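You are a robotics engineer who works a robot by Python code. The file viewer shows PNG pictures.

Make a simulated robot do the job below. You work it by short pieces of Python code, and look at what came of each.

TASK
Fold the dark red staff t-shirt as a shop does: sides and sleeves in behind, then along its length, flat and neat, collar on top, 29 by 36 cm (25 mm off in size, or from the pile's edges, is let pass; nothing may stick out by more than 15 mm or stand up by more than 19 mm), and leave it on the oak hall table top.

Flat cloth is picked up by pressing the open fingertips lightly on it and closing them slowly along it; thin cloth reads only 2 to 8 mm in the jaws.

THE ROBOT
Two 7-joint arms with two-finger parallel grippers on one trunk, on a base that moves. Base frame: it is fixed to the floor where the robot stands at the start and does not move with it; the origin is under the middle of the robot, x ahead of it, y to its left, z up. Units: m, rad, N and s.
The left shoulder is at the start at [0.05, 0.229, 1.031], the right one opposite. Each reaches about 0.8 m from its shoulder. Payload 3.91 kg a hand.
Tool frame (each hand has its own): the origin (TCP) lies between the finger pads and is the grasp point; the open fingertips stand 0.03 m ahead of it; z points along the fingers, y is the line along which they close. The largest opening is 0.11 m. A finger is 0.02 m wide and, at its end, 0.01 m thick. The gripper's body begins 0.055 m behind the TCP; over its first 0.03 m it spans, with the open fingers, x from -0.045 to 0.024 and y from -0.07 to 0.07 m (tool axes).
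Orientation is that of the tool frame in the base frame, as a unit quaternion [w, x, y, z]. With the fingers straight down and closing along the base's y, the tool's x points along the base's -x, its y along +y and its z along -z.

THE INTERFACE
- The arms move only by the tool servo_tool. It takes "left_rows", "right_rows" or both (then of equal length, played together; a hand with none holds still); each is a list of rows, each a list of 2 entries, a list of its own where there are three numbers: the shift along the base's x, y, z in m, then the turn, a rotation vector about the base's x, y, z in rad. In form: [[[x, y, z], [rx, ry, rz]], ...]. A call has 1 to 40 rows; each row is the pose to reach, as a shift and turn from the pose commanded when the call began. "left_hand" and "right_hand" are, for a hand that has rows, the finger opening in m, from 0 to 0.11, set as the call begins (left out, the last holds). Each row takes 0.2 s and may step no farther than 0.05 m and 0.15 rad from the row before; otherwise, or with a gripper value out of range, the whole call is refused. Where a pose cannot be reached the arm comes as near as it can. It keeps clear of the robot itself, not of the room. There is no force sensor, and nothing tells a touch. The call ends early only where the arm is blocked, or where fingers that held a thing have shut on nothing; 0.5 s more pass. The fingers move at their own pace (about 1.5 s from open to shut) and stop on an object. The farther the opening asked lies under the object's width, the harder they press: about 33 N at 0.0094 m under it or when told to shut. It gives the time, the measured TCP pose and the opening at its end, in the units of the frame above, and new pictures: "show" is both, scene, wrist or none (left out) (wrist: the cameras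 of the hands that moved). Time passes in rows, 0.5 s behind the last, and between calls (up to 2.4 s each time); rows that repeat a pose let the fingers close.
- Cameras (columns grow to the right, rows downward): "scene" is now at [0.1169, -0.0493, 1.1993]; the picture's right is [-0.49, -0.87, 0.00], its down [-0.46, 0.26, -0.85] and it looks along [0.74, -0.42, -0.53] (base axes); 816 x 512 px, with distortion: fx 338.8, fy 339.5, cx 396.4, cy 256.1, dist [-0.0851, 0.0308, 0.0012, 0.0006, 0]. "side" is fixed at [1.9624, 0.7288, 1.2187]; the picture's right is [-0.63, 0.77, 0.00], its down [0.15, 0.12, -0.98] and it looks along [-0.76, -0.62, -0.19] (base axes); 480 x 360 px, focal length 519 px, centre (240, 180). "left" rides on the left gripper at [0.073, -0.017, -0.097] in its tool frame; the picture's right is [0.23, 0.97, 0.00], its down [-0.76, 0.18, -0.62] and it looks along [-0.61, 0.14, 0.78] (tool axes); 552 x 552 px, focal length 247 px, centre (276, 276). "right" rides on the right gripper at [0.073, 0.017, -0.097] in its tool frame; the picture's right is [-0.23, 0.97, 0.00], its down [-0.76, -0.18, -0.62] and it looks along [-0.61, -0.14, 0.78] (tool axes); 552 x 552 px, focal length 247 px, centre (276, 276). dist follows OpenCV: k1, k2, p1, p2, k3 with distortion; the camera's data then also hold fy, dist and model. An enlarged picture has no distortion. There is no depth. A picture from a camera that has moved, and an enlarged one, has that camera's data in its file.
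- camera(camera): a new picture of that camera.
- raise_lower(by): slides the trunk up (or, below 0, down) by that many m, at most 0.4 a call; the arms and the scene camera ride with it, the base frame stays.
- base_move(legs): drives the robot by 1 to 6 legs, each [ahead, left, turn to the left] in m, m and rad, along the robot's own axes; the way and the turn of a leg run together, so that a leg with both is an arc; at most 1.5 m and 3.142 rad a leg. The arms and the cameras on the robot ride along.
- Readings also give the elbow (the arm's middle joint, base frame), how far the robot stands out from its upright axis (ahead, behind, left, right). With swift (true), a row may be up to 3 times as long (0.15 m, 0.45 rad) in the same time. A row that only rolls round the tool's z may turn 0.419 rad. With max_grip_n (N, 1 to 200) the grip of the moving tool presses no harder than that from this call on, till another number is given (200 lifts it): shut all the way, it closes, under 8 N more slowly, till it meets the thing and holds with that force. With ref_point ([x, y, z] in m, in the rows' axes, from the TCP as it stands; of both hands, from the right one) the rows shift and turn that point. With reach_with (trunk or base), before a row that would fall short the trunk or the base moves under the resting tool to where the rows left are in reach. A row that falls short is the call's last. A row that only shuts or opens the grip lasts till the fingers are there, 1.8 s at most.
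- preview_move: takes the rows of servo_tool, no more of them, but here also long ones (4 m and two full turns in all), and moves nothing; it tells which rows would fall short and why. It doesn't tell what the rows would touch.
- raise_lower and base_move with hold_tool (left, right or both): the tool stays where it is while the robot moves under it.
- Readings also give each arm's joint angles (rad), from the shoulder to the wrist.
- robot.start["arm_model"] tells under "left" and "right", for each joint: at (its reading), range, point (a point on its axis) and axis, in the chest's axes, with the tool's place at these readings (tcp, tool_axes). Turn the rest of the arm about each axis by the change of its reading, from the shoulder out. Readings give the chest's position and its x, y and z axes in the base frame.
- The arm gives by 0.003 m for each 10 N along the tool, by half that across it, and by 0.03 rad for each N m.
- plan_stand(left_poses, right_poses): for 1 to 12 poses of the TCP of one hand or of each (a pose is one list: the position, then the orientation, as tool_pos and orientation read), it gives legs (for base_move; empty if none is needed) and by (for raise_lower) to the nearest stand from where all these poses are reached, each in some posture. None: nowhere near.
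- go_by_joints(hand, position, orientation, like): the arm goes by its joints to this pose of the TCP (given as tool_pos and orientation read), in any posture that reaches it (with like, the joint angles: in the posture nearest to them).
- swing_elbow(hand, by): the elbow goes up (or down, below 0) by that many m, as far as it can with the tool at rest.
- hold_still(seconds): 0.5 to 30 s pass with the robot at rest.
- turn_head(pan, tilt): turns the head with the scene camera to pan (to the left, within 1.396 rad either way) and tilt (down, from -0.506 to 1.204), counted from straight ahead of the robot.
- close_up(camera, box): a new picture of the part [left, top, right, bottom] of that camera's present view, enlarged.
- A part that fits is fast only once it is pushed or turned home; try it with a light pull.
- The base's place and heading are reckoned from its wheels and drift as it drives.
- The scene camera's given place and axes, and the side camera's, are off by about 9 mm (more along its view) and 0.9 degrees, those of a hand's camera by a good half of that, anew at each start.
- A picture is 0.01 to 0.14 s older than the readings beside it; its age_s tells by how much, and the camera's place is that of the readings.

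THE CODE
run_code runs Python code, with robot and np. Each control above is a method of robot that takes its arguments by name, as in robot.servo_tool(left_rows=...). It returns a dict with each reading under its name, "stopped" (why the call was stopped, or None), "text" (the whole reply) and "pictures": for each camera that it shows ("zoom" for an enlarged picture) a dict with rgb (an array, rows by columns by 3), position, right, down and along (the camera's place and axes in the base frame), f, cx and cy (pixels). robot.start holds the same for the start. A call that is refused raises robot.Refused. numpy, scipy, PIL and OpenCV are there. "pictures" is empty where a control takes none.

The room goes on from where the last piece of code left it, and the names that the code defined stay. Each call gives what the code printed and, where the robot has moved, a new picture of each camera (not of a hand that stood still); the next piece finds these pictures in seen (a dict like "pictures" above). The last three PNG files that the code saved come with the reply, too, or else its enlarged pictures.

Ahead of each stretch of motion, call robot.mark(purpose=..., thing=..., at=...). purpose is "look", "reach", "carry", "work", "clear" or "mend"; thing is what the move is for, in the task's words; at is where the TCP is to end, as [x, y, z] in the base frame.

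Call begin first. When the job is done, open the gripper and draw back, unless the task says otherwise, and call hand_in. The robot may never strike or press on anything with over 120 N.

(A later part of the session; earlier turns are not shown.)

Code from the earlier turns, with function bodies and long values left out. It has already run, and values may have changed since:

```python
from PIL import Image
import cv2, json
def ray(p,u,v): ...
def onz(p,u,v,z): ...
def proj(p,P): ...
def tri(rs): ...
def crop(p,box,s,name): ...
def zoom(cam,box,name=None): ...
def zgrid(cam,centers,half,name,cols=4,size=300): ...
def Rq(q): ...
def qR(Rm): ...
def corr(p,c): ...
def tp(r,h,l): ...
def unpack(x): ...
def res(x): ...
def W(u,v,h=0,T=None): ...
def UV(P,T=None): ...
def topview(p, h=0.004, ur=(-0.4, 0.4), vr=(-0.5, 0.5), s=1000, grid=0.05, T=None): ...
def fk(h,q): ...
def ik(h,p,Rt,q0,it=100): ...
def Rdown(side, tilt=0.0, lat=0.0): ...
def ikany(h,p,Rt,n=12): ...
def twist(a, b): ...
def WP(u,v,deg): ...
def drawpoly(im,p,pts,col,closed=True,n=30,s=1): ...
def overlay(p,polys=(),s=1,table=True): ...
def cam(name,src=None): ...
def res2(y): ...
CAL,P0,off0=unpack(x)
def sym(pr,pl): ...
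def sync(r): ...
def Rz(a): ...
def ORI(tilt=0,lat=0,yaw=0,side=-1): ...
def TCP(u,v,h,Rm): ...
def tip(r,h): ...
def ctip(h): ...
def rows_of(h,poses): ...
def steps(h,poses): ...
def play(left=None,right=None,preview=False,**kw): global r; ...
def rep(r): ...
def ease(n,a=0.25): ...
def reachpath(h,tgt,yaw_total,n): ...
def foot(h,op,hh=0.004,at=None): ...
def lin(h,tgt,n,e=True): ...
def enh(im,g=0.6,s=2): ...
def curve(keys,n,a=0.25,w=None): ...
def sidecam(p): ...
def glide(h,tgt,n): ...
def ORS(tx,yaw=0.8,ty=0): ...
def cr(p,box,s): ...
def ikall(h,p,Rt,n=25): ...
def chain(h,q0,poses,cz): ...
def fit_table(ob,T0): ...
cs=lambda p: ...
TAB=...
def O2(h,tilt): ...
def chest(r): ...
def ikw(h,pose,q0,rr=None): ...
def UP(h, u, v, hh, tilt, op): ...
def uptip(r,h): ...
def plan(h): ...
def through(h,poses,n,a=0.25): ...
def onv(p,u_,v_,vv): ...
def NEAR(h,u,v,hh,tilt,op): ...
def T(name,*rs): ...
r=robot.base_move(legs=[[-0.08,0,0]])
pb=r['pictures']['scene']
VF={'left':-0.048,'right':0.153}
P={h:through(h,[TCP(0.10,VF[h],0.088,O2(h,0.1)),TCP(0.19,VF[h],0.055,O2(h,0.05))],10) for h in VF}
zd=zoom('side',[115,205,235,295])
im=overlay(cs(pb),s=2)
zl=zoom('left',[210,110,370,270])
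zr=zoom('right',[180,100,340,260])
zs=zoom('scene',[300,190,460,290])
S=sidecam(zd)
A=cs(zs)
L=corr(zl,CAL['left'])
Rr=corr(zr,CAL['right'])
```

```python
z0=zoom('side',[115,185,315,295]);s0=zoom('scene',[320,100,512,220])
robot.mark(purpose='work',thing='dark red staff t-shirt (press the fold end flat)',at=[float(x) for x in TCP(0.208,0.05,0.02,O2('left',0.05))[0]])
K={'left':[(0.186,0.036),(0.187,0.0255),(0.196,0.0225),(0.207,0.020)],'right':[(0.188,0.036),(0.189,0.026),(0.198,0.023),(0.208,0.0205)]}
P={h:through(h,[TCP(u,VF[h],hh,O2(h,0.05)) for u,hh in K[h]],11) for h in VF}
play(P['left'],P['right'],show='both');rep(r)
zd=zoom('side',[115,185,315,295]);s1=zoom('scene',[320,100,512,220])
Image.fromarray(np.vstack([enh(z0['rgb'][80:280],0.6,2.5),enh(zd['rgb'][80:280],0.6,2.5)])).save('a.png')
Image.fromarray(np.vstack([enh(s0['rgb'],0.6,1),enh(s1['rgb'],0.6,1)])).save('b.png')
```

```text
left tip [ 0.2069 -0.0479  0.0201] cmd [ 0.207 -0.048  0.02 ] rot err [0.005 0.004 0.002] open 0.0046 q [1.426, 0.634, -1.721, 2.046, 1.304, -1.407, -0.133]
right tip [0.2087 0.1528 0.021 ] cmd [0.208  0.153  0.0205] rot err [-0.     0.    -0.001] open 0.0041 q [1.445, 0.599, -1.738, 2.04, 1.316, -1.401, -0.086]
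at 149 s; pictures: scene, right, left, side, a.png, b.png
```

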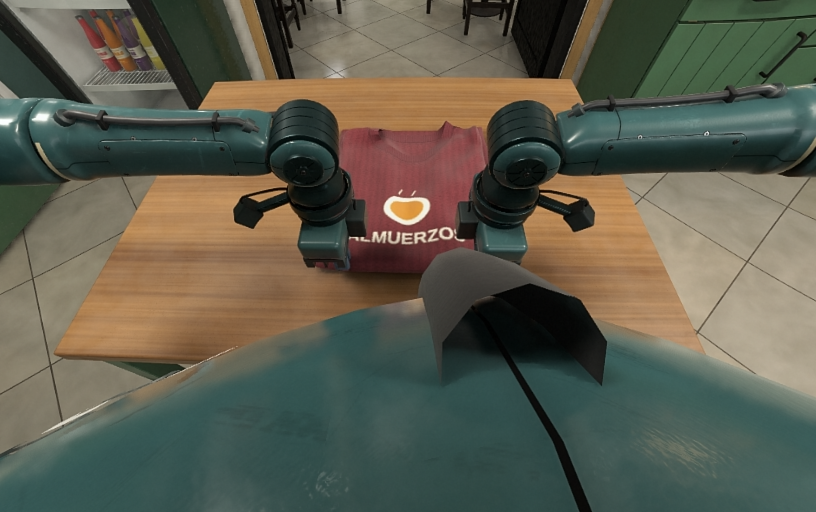

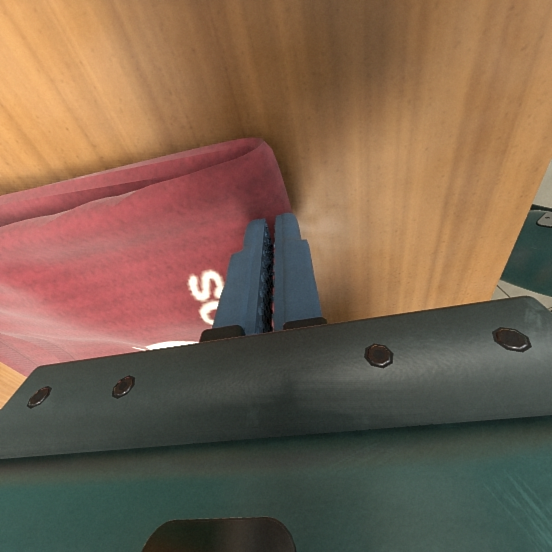

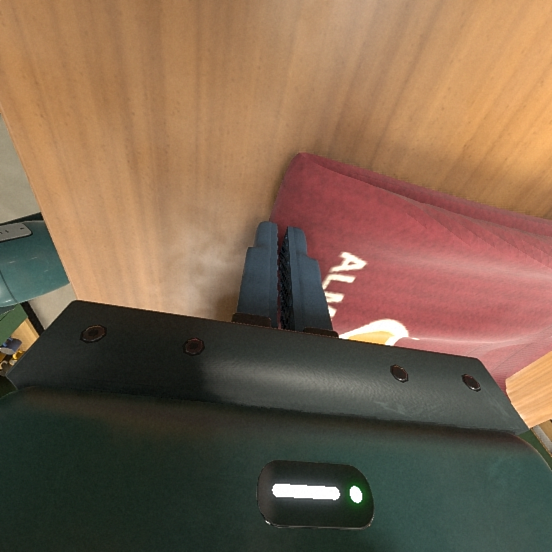

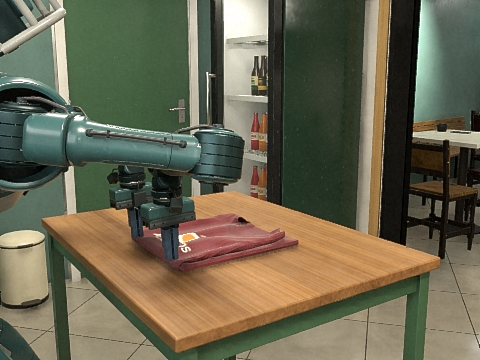

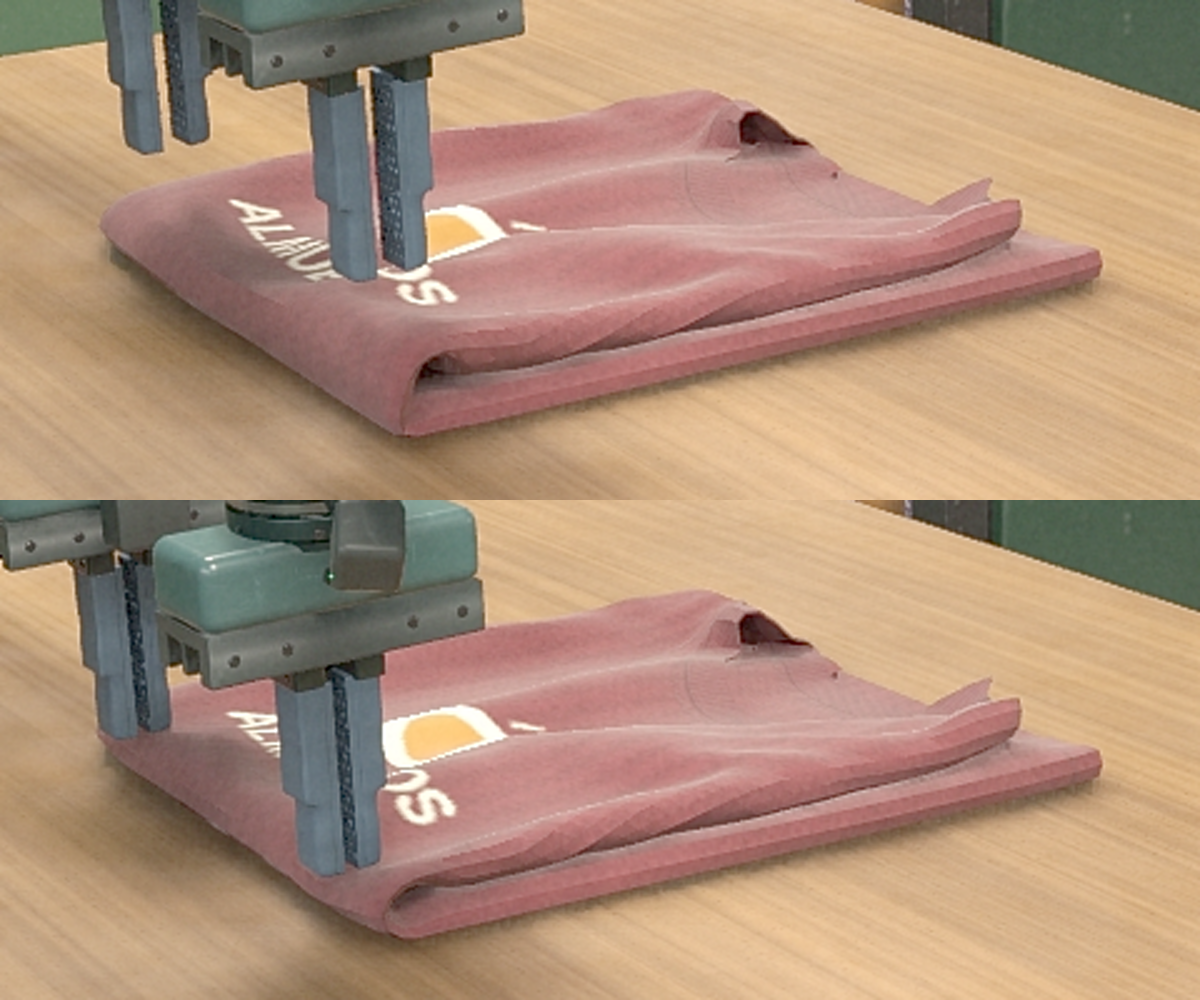

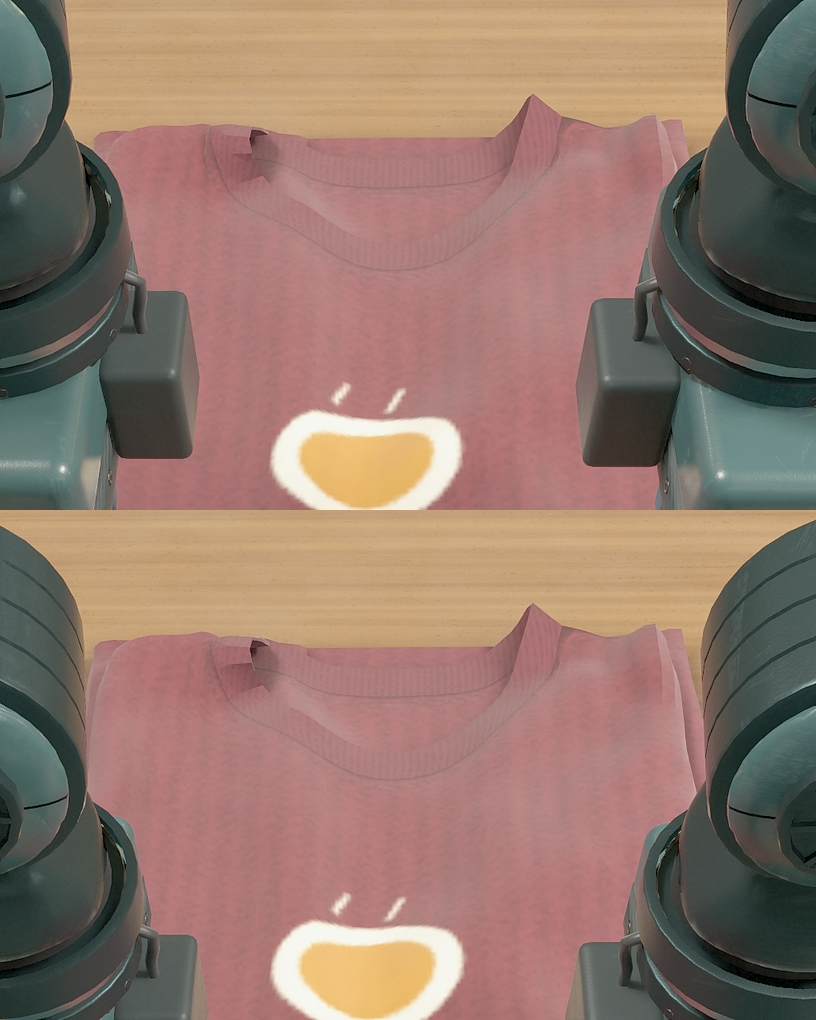

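```python
K={'left':[(0.207,0.0155),(0.210,0.013),(0.217,0.0122)],'right':[(0.208,0.016),(0.211,0.0135),(0.218,0.0127)]}
P={h:through(h,[TCP(u,VF[h],hh,O2(h,0.05)) for u,hh in K[h]],7) for h in VF}
play(P['left'],P['right'],show='both');rep(r)
z1=zd;zd=zoom('side',[115,185,315,295]);s2=zoom('scene',[320,100,512,220])
Image.fromarray(np.vstack([enh(z1['rgb'][80:280],0.6,2.5),enh(zd['rgb'][80:280],0.6,2.5)])).save('a.png')
Image.fromarray(np.vstack([enh(s1['rgb'],0.6,1),enh(s2['rgb'],0.6,1)])).save('b.png')
zl=zoom('left',[210,130,370,290]);zr=zoom('right',[180,120,340,280])
Image.fromarray(np.hstack([enh(zl['rgb'],.55,1.4),enh(zr['rgb'],.55,1.4)])).save('c.png')
```

```text
left tip [ 0.2174 -0.0481  0.0126] cmd [ 0.217  -0.048   0.0122] rot err [0.005 0.004 0.002] open 0.0046 q [1.408, 0.639, -1.733, 2.073, 1.274, -1.4, -0.103]
right tip [0.2183 0.1529 0.0133] cmd [0.218  0.153  0.0127] rot err [ 0.     0.003 -0.001] open 0.0041 q [1.426, 0.602, -1.751, 2.066, 1.286, -1.398, -0.056]
at 152 s; pictures: scene, right, left, side, a.png, b.png, c.png
```

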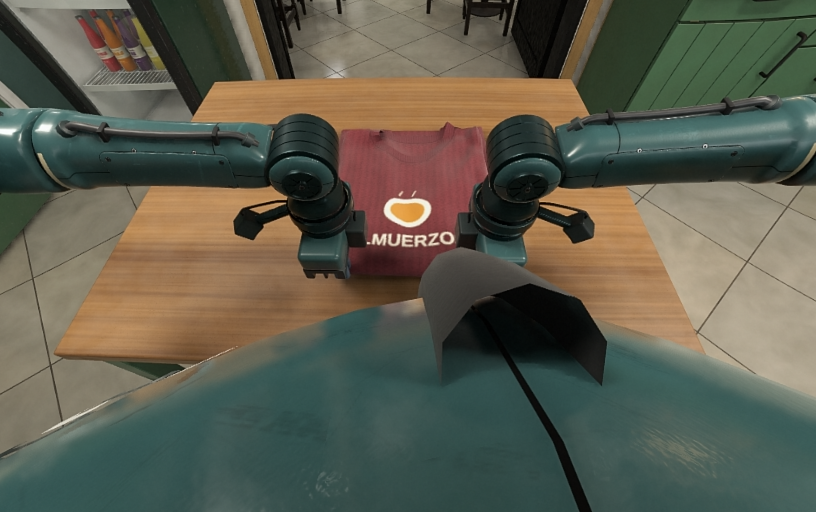

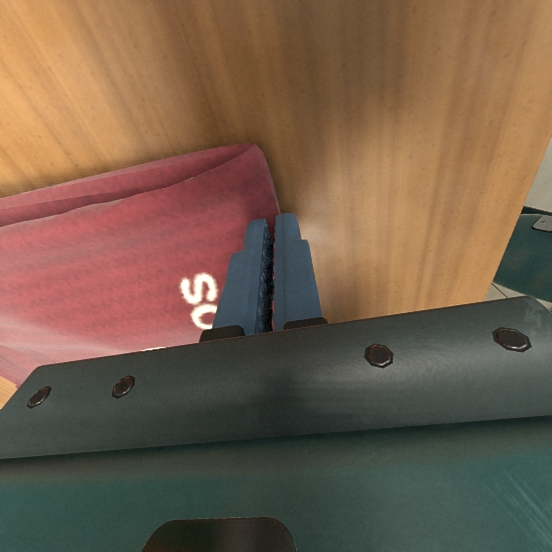

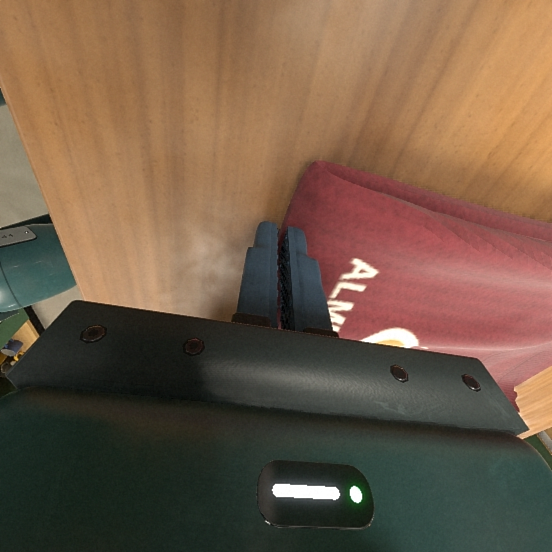

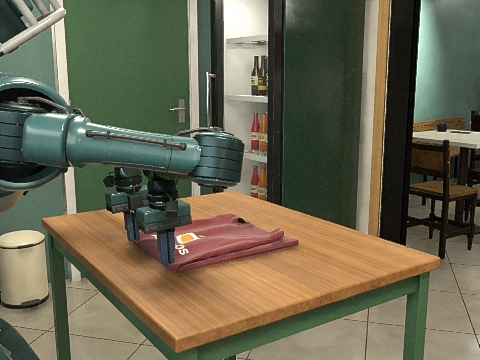

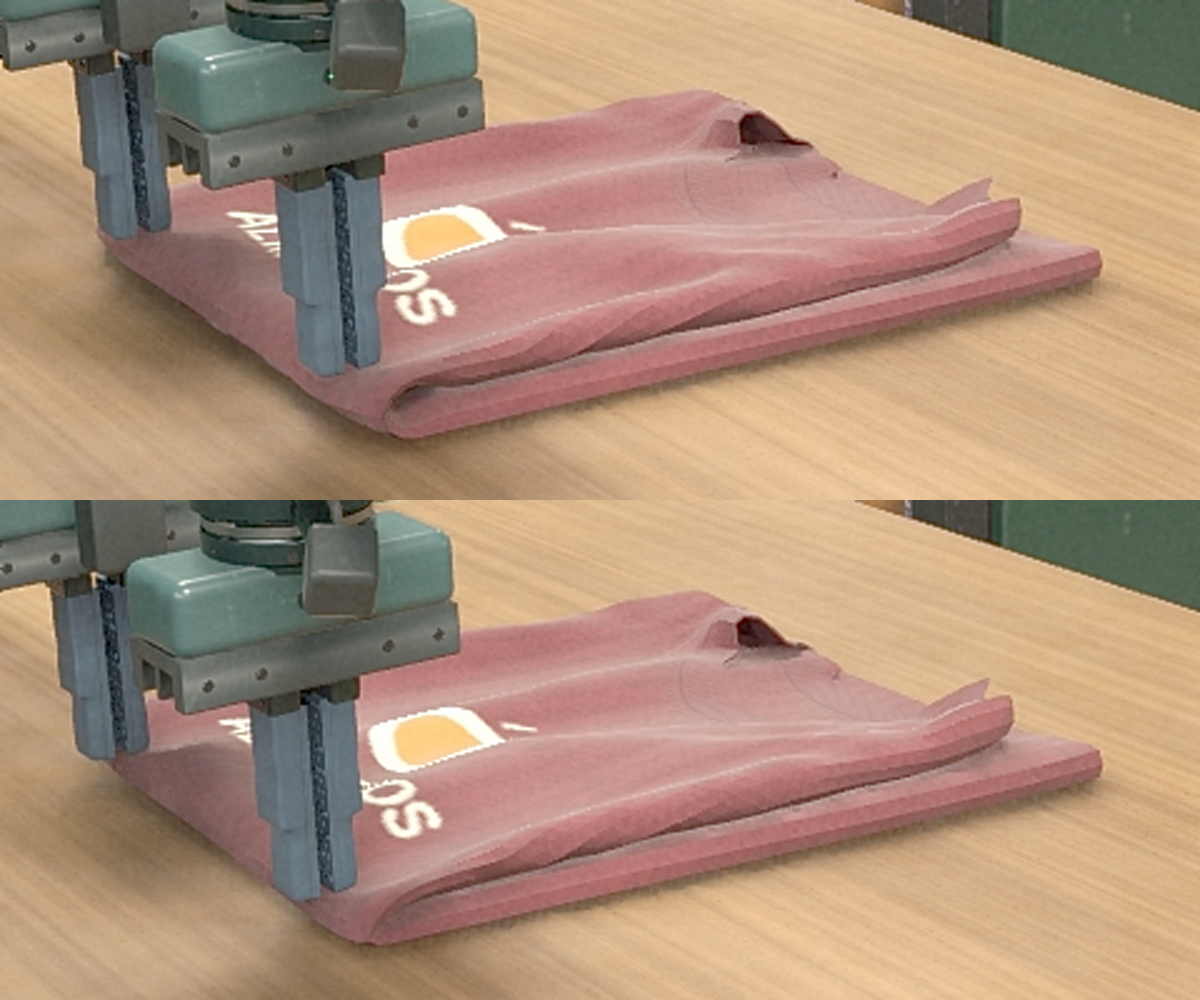

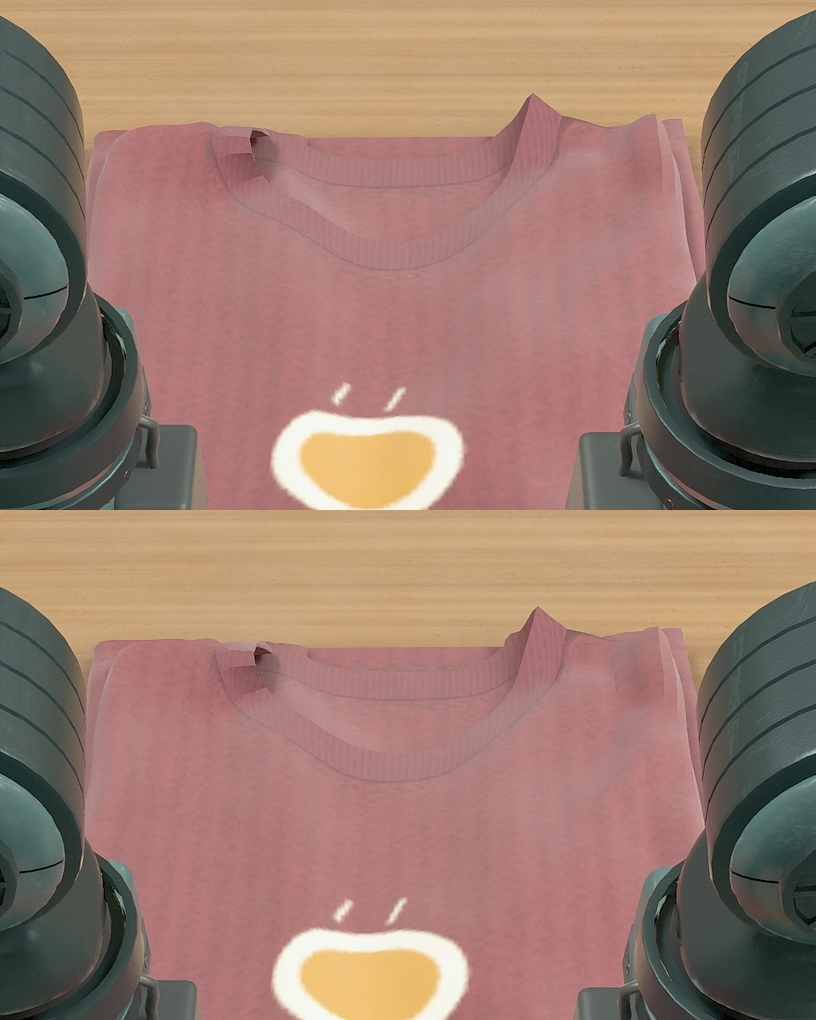

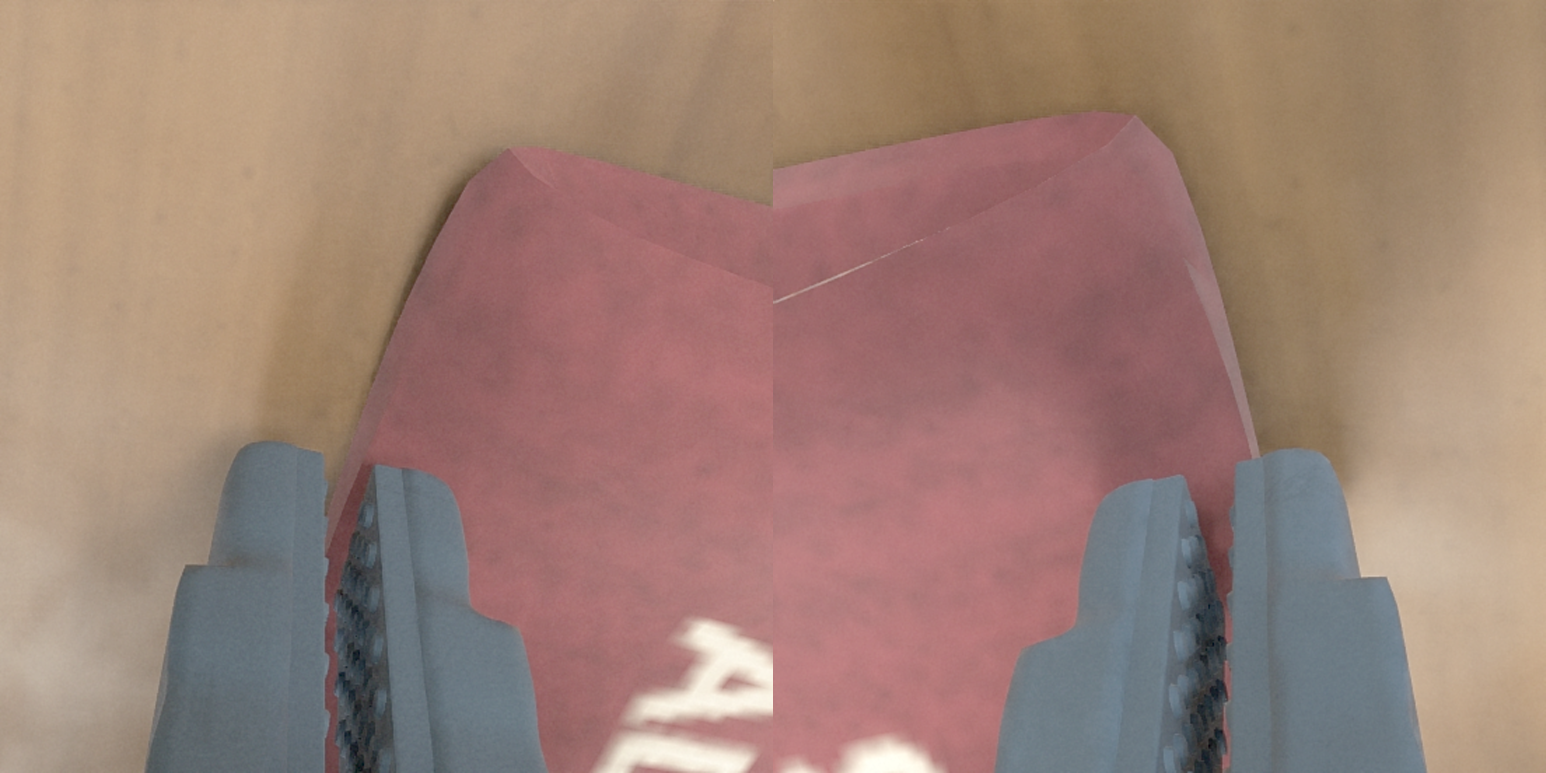

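```python
def edge():
    L=corr(zl,CAL['left']);Rr=corr(zr,CAL['right']);return L,Rr
L,Rr=edge()
for px in[(508,150),(468,185),(400,320),(335,500)]: print('L',UV(onz(L,px[0]/1.4,px[1]/1.4,TAB['z']+0.008)).round(4))
for px in[(1135,116),(1173,153),(1220,290),(1257,450)]: print('R',UV(onz(Rr,(px[0]-773)/1.4,px[1]/1.4,TAB['z']+0.008)).round(4))
zs=zoom('scene',[300,200,460,300]);Image.fromarray(enh(zs['rgb'],.55,1.5)).save('b.png')
def logo(p,h=0.022):
    im=p['rgb'].astype(int);m=(im[...,0]>150)&(im[...,1]>90)&(im[...,2]<90)&(im[...,0]-im[...,2]>110)&(im[...,1]-im[...,2]>60)
    n,lab,st,ce=cv2.connectedComponentsWithStats(m.astype(np.uint8))
    return [(int(st[i,4]),UV(onz(cs(p),ce[i,0]+.5,ce[i,1]+.5,TAB['z']+h)).round(4)) for i in range(1,n) if st[i,4]>200]
print(logo(seen['scene']),logo(pb))
```

```text
L [ 0.2077 -0.0909  0.008 ]
L [ 0.2108 -0.0867  0.008 ]
L [ 0.214  -0.0714  0.008 ]
L [ 0.216  -0.0477  0.008 ]
R [0.2179 0.196  0.008 ]
R [0.2206 0.1922 0.008 ]
R [0.2219 0.1789 0.008 ]
R [0.2218 0.1612 0.008 ]
[(438, array([0.109 , 0.0481, 0.022 ]))] []
at 154 s; pictures: b.png
```

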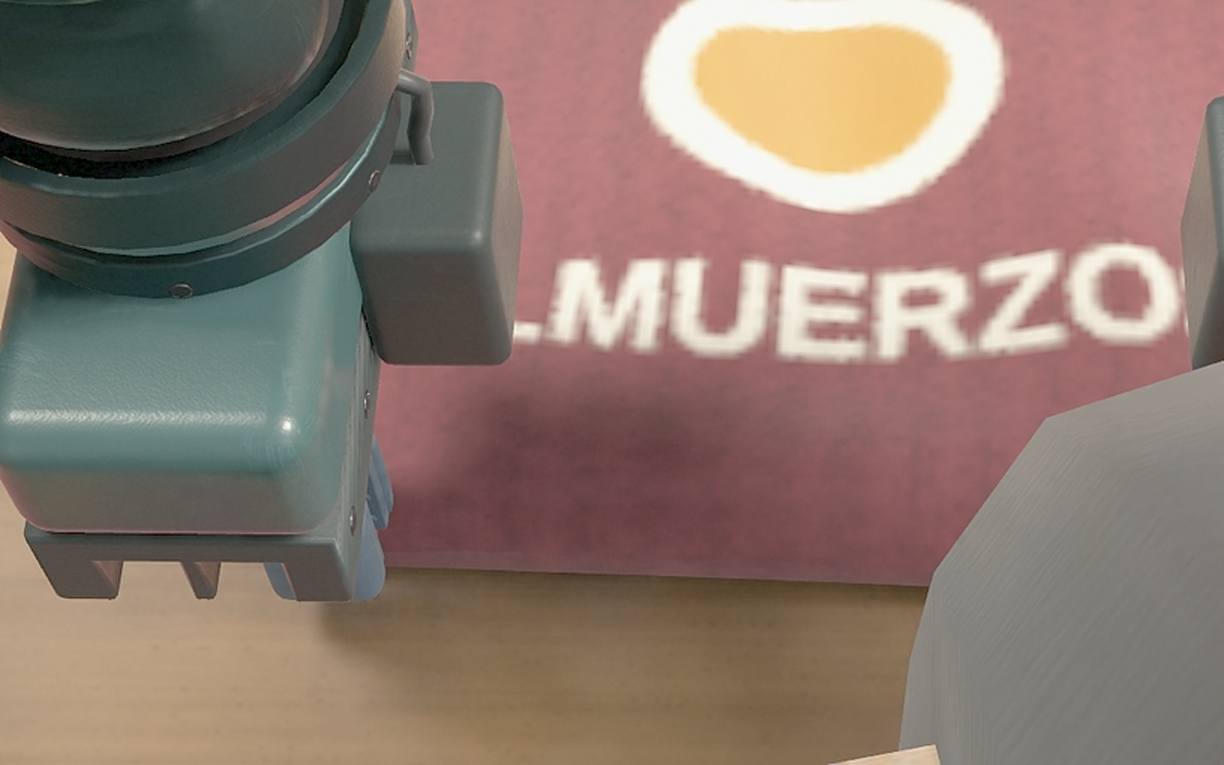

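```python
K={'left':[(0.2185,0.0098),(0.223,0.0085),(0.229,0.0075)],'right':[(0.219,0.0115),(0.222,0.0105),(0.227,0.0098)]}
P={h:through(h,[TCP(u,VF[h],hh,O2(h,0.05)) for u,hh in K[h]],7) for h in VF}
play(P['left'],P['right'],show='both');rep(r)
z1=zd;zd=zoom('side',[115,185,315,295]);s3=zoom('scene',[320,100,512,220])
Image.fromarray(np.vstack([enh(z1['rgb'][80:280],0.6,2.5),enh(zd['rgb'][80:280],0.6,2.5)])).save('a.png')
Image.fromarray(np.vstack([enh(s2['rgb'],0.6,1),enh(s3['rgb'],0.6,1)])).save('b.png')
zl=zoom('left',[210,130,370,290]);zr=zoom('right',[180,120,340,280])
Image.fromarray(np.hstack([enh(zl['rgb'],.55,1.4),enh(zr['rgb'],.55,1.4)])).save('c.png')
```

```text
left tip [ 0.2293 -0.0477  0.0075] cmd [ 0.229  -0.048   0.0075] rot err [0.005 0.004 0.002] open 0.0043 q [1.393, 0.642, -1.744, 2.108, 1.248, -1.4, -0.07]
right tip [0.2269 0.1524 0.0115] cmd [0.227  0.153  0.0098] rot err [-0.001  0.005 -0.001] open 0.0043 q [1.419, 0.604, -1.756, 2.094, 1.269, -1.398, -0.03]
at 156 s; pictures: scene, right, left, side, a.png, b.png, c.png
```

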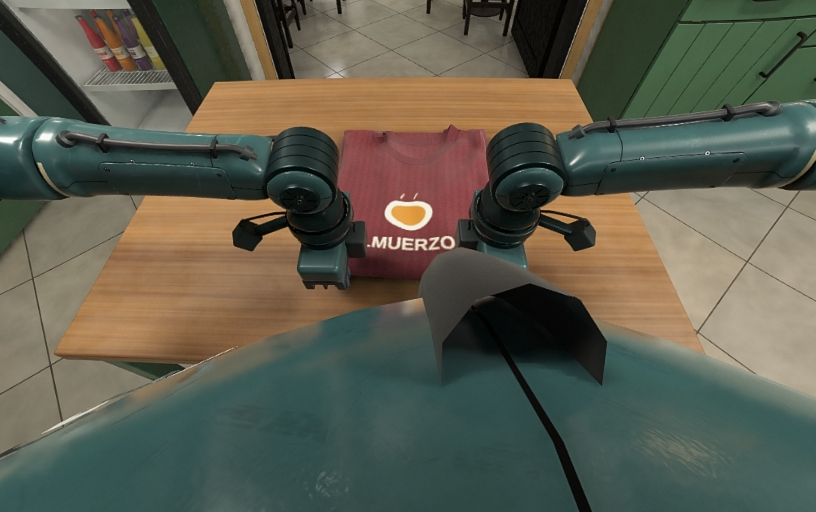

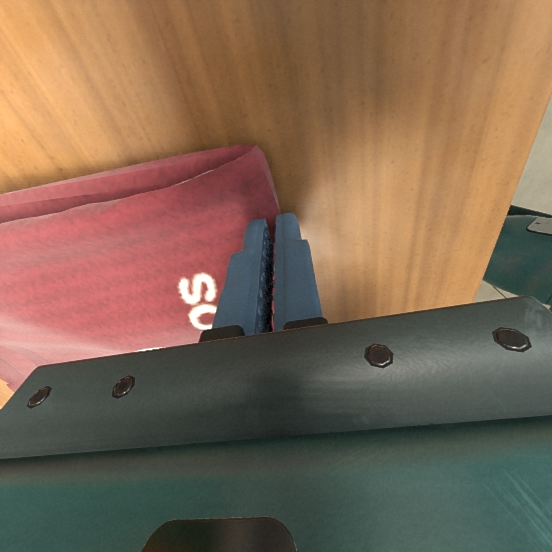

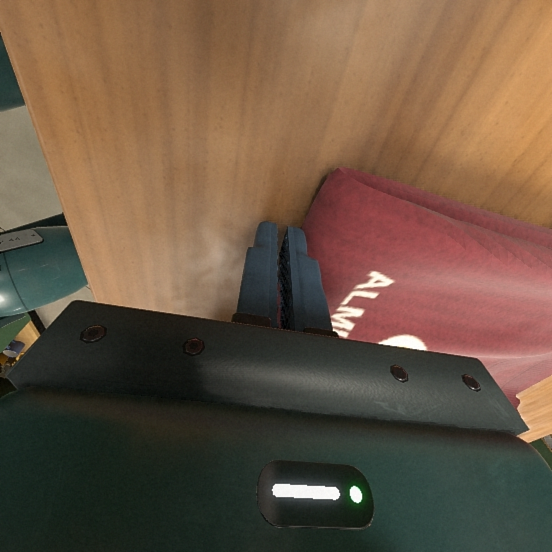

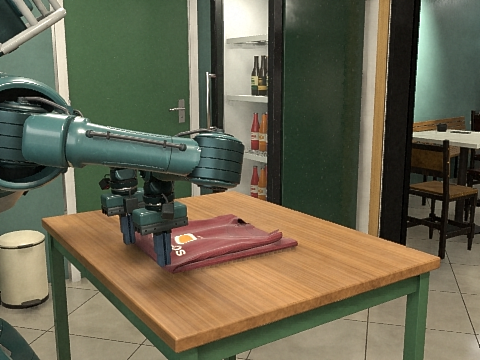

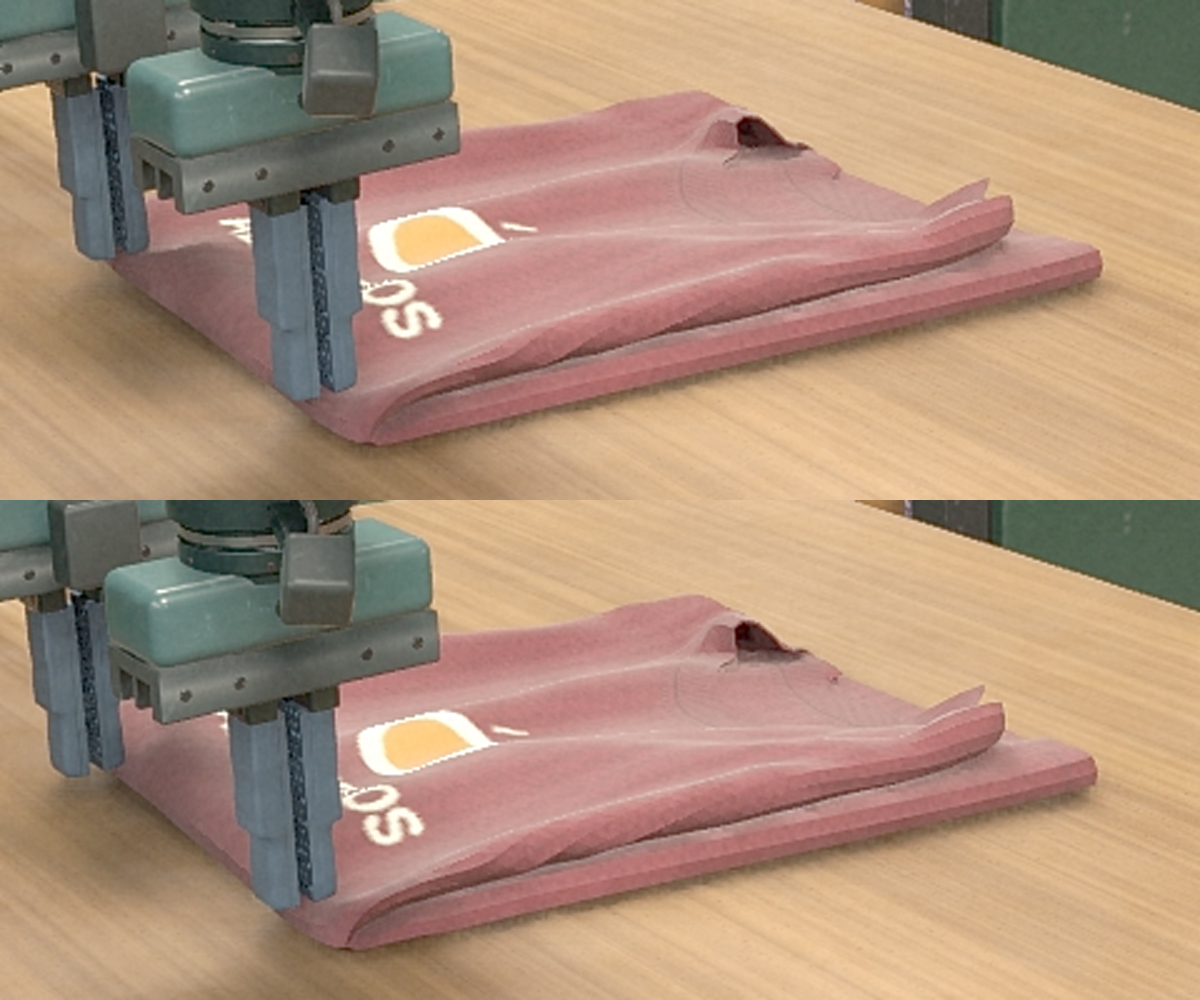

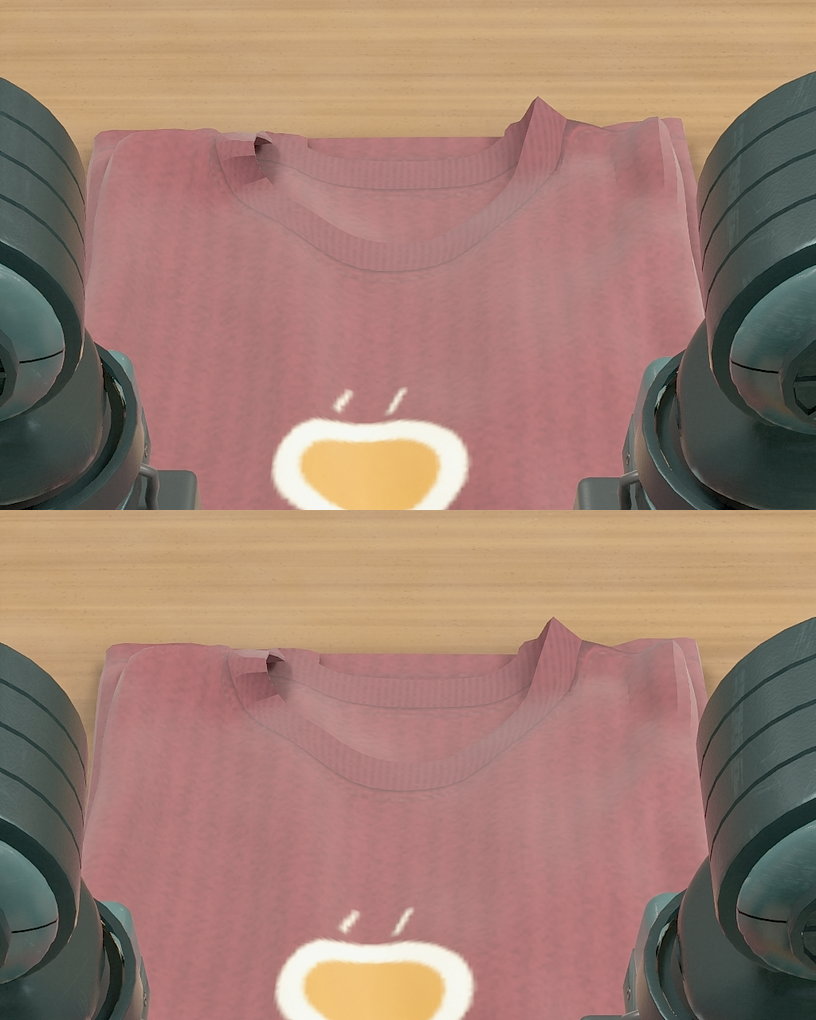

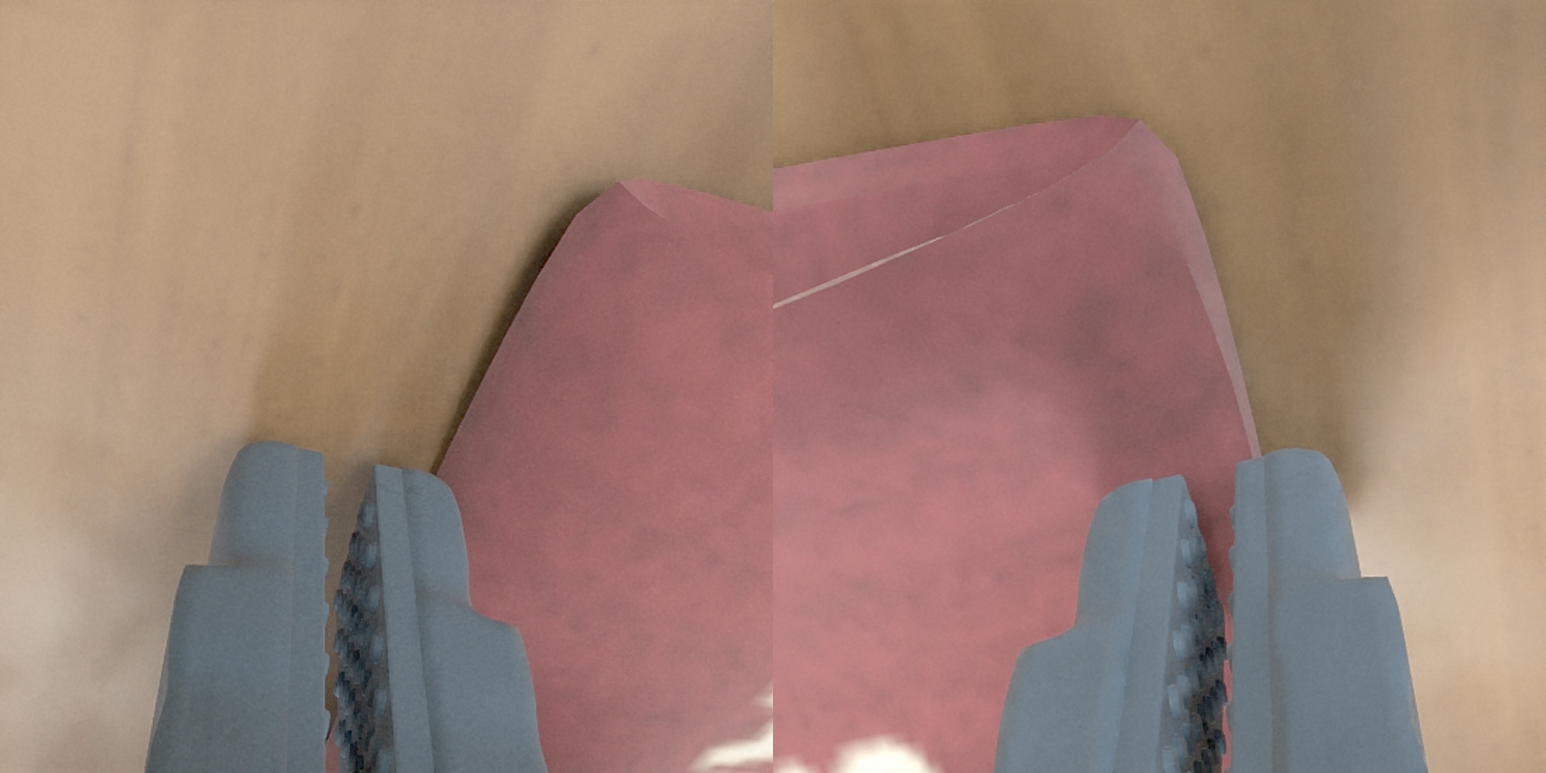

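```python
robot.mark(purpose='clear',thing='dark red staff t-shirt (fold end)',at=[float(x) for x in TCP(0.21,0.05,0.055,O2('left',0.05))[0]])
K={'left':[(0.231,0.016),(0.228,0.035),(0.208,0.055)],'right':[(0.227,0.02),(0.225,0.037),(0.208,0.055)]}
P={h:through(h,[TCP(u,VF[h],hh,O2(h,0.05)) for u,hh in K[h]],6) for h in VF}
play(P['left'],P['right'],show='both');rep(r)
zd=zoom('side',[115,185,315,295]);s4=zoom('scene',[280,110,552,290])
Image.fromarray(enh(zd['rgb'][60:300],0.6,3)).save('a.png')
Image.fromarray(enh(s4['rgb'],0.6,1.6)).save('b.png')
zl=zoom('left',[210,110,370,270]);zr=zoom('right',[180,100,340,260])
Image.fromarray(np.hstack([enh(zl['rgb'],.55,1.4),enh(zr['rgb'],.55,1.4)])).save('c.png');print(s4['rgb'].shape)
```

```text
left tip [ 0.2087 -0.0481  0.0557] cmd [ 0.208 -0.048  0.055] rot err [0.005 0.004 0.002] open 0.0043 q [1.477, 0.646, -1.658, 2.08, 1.381, -1.471, -0.129]
right tip [0.2089 0.153  0.0555] cmd [0.208 0.153 0.055] rot err [-0.     0.    -0.001] open 0.0041 q [1.494, 0.611, -1.677, 2.07, 1.393, -1.464, -0.087]
(510, 816, 3)
at 157 s; pictures: scene, right, left, side, a.png, b.png, c.png
```

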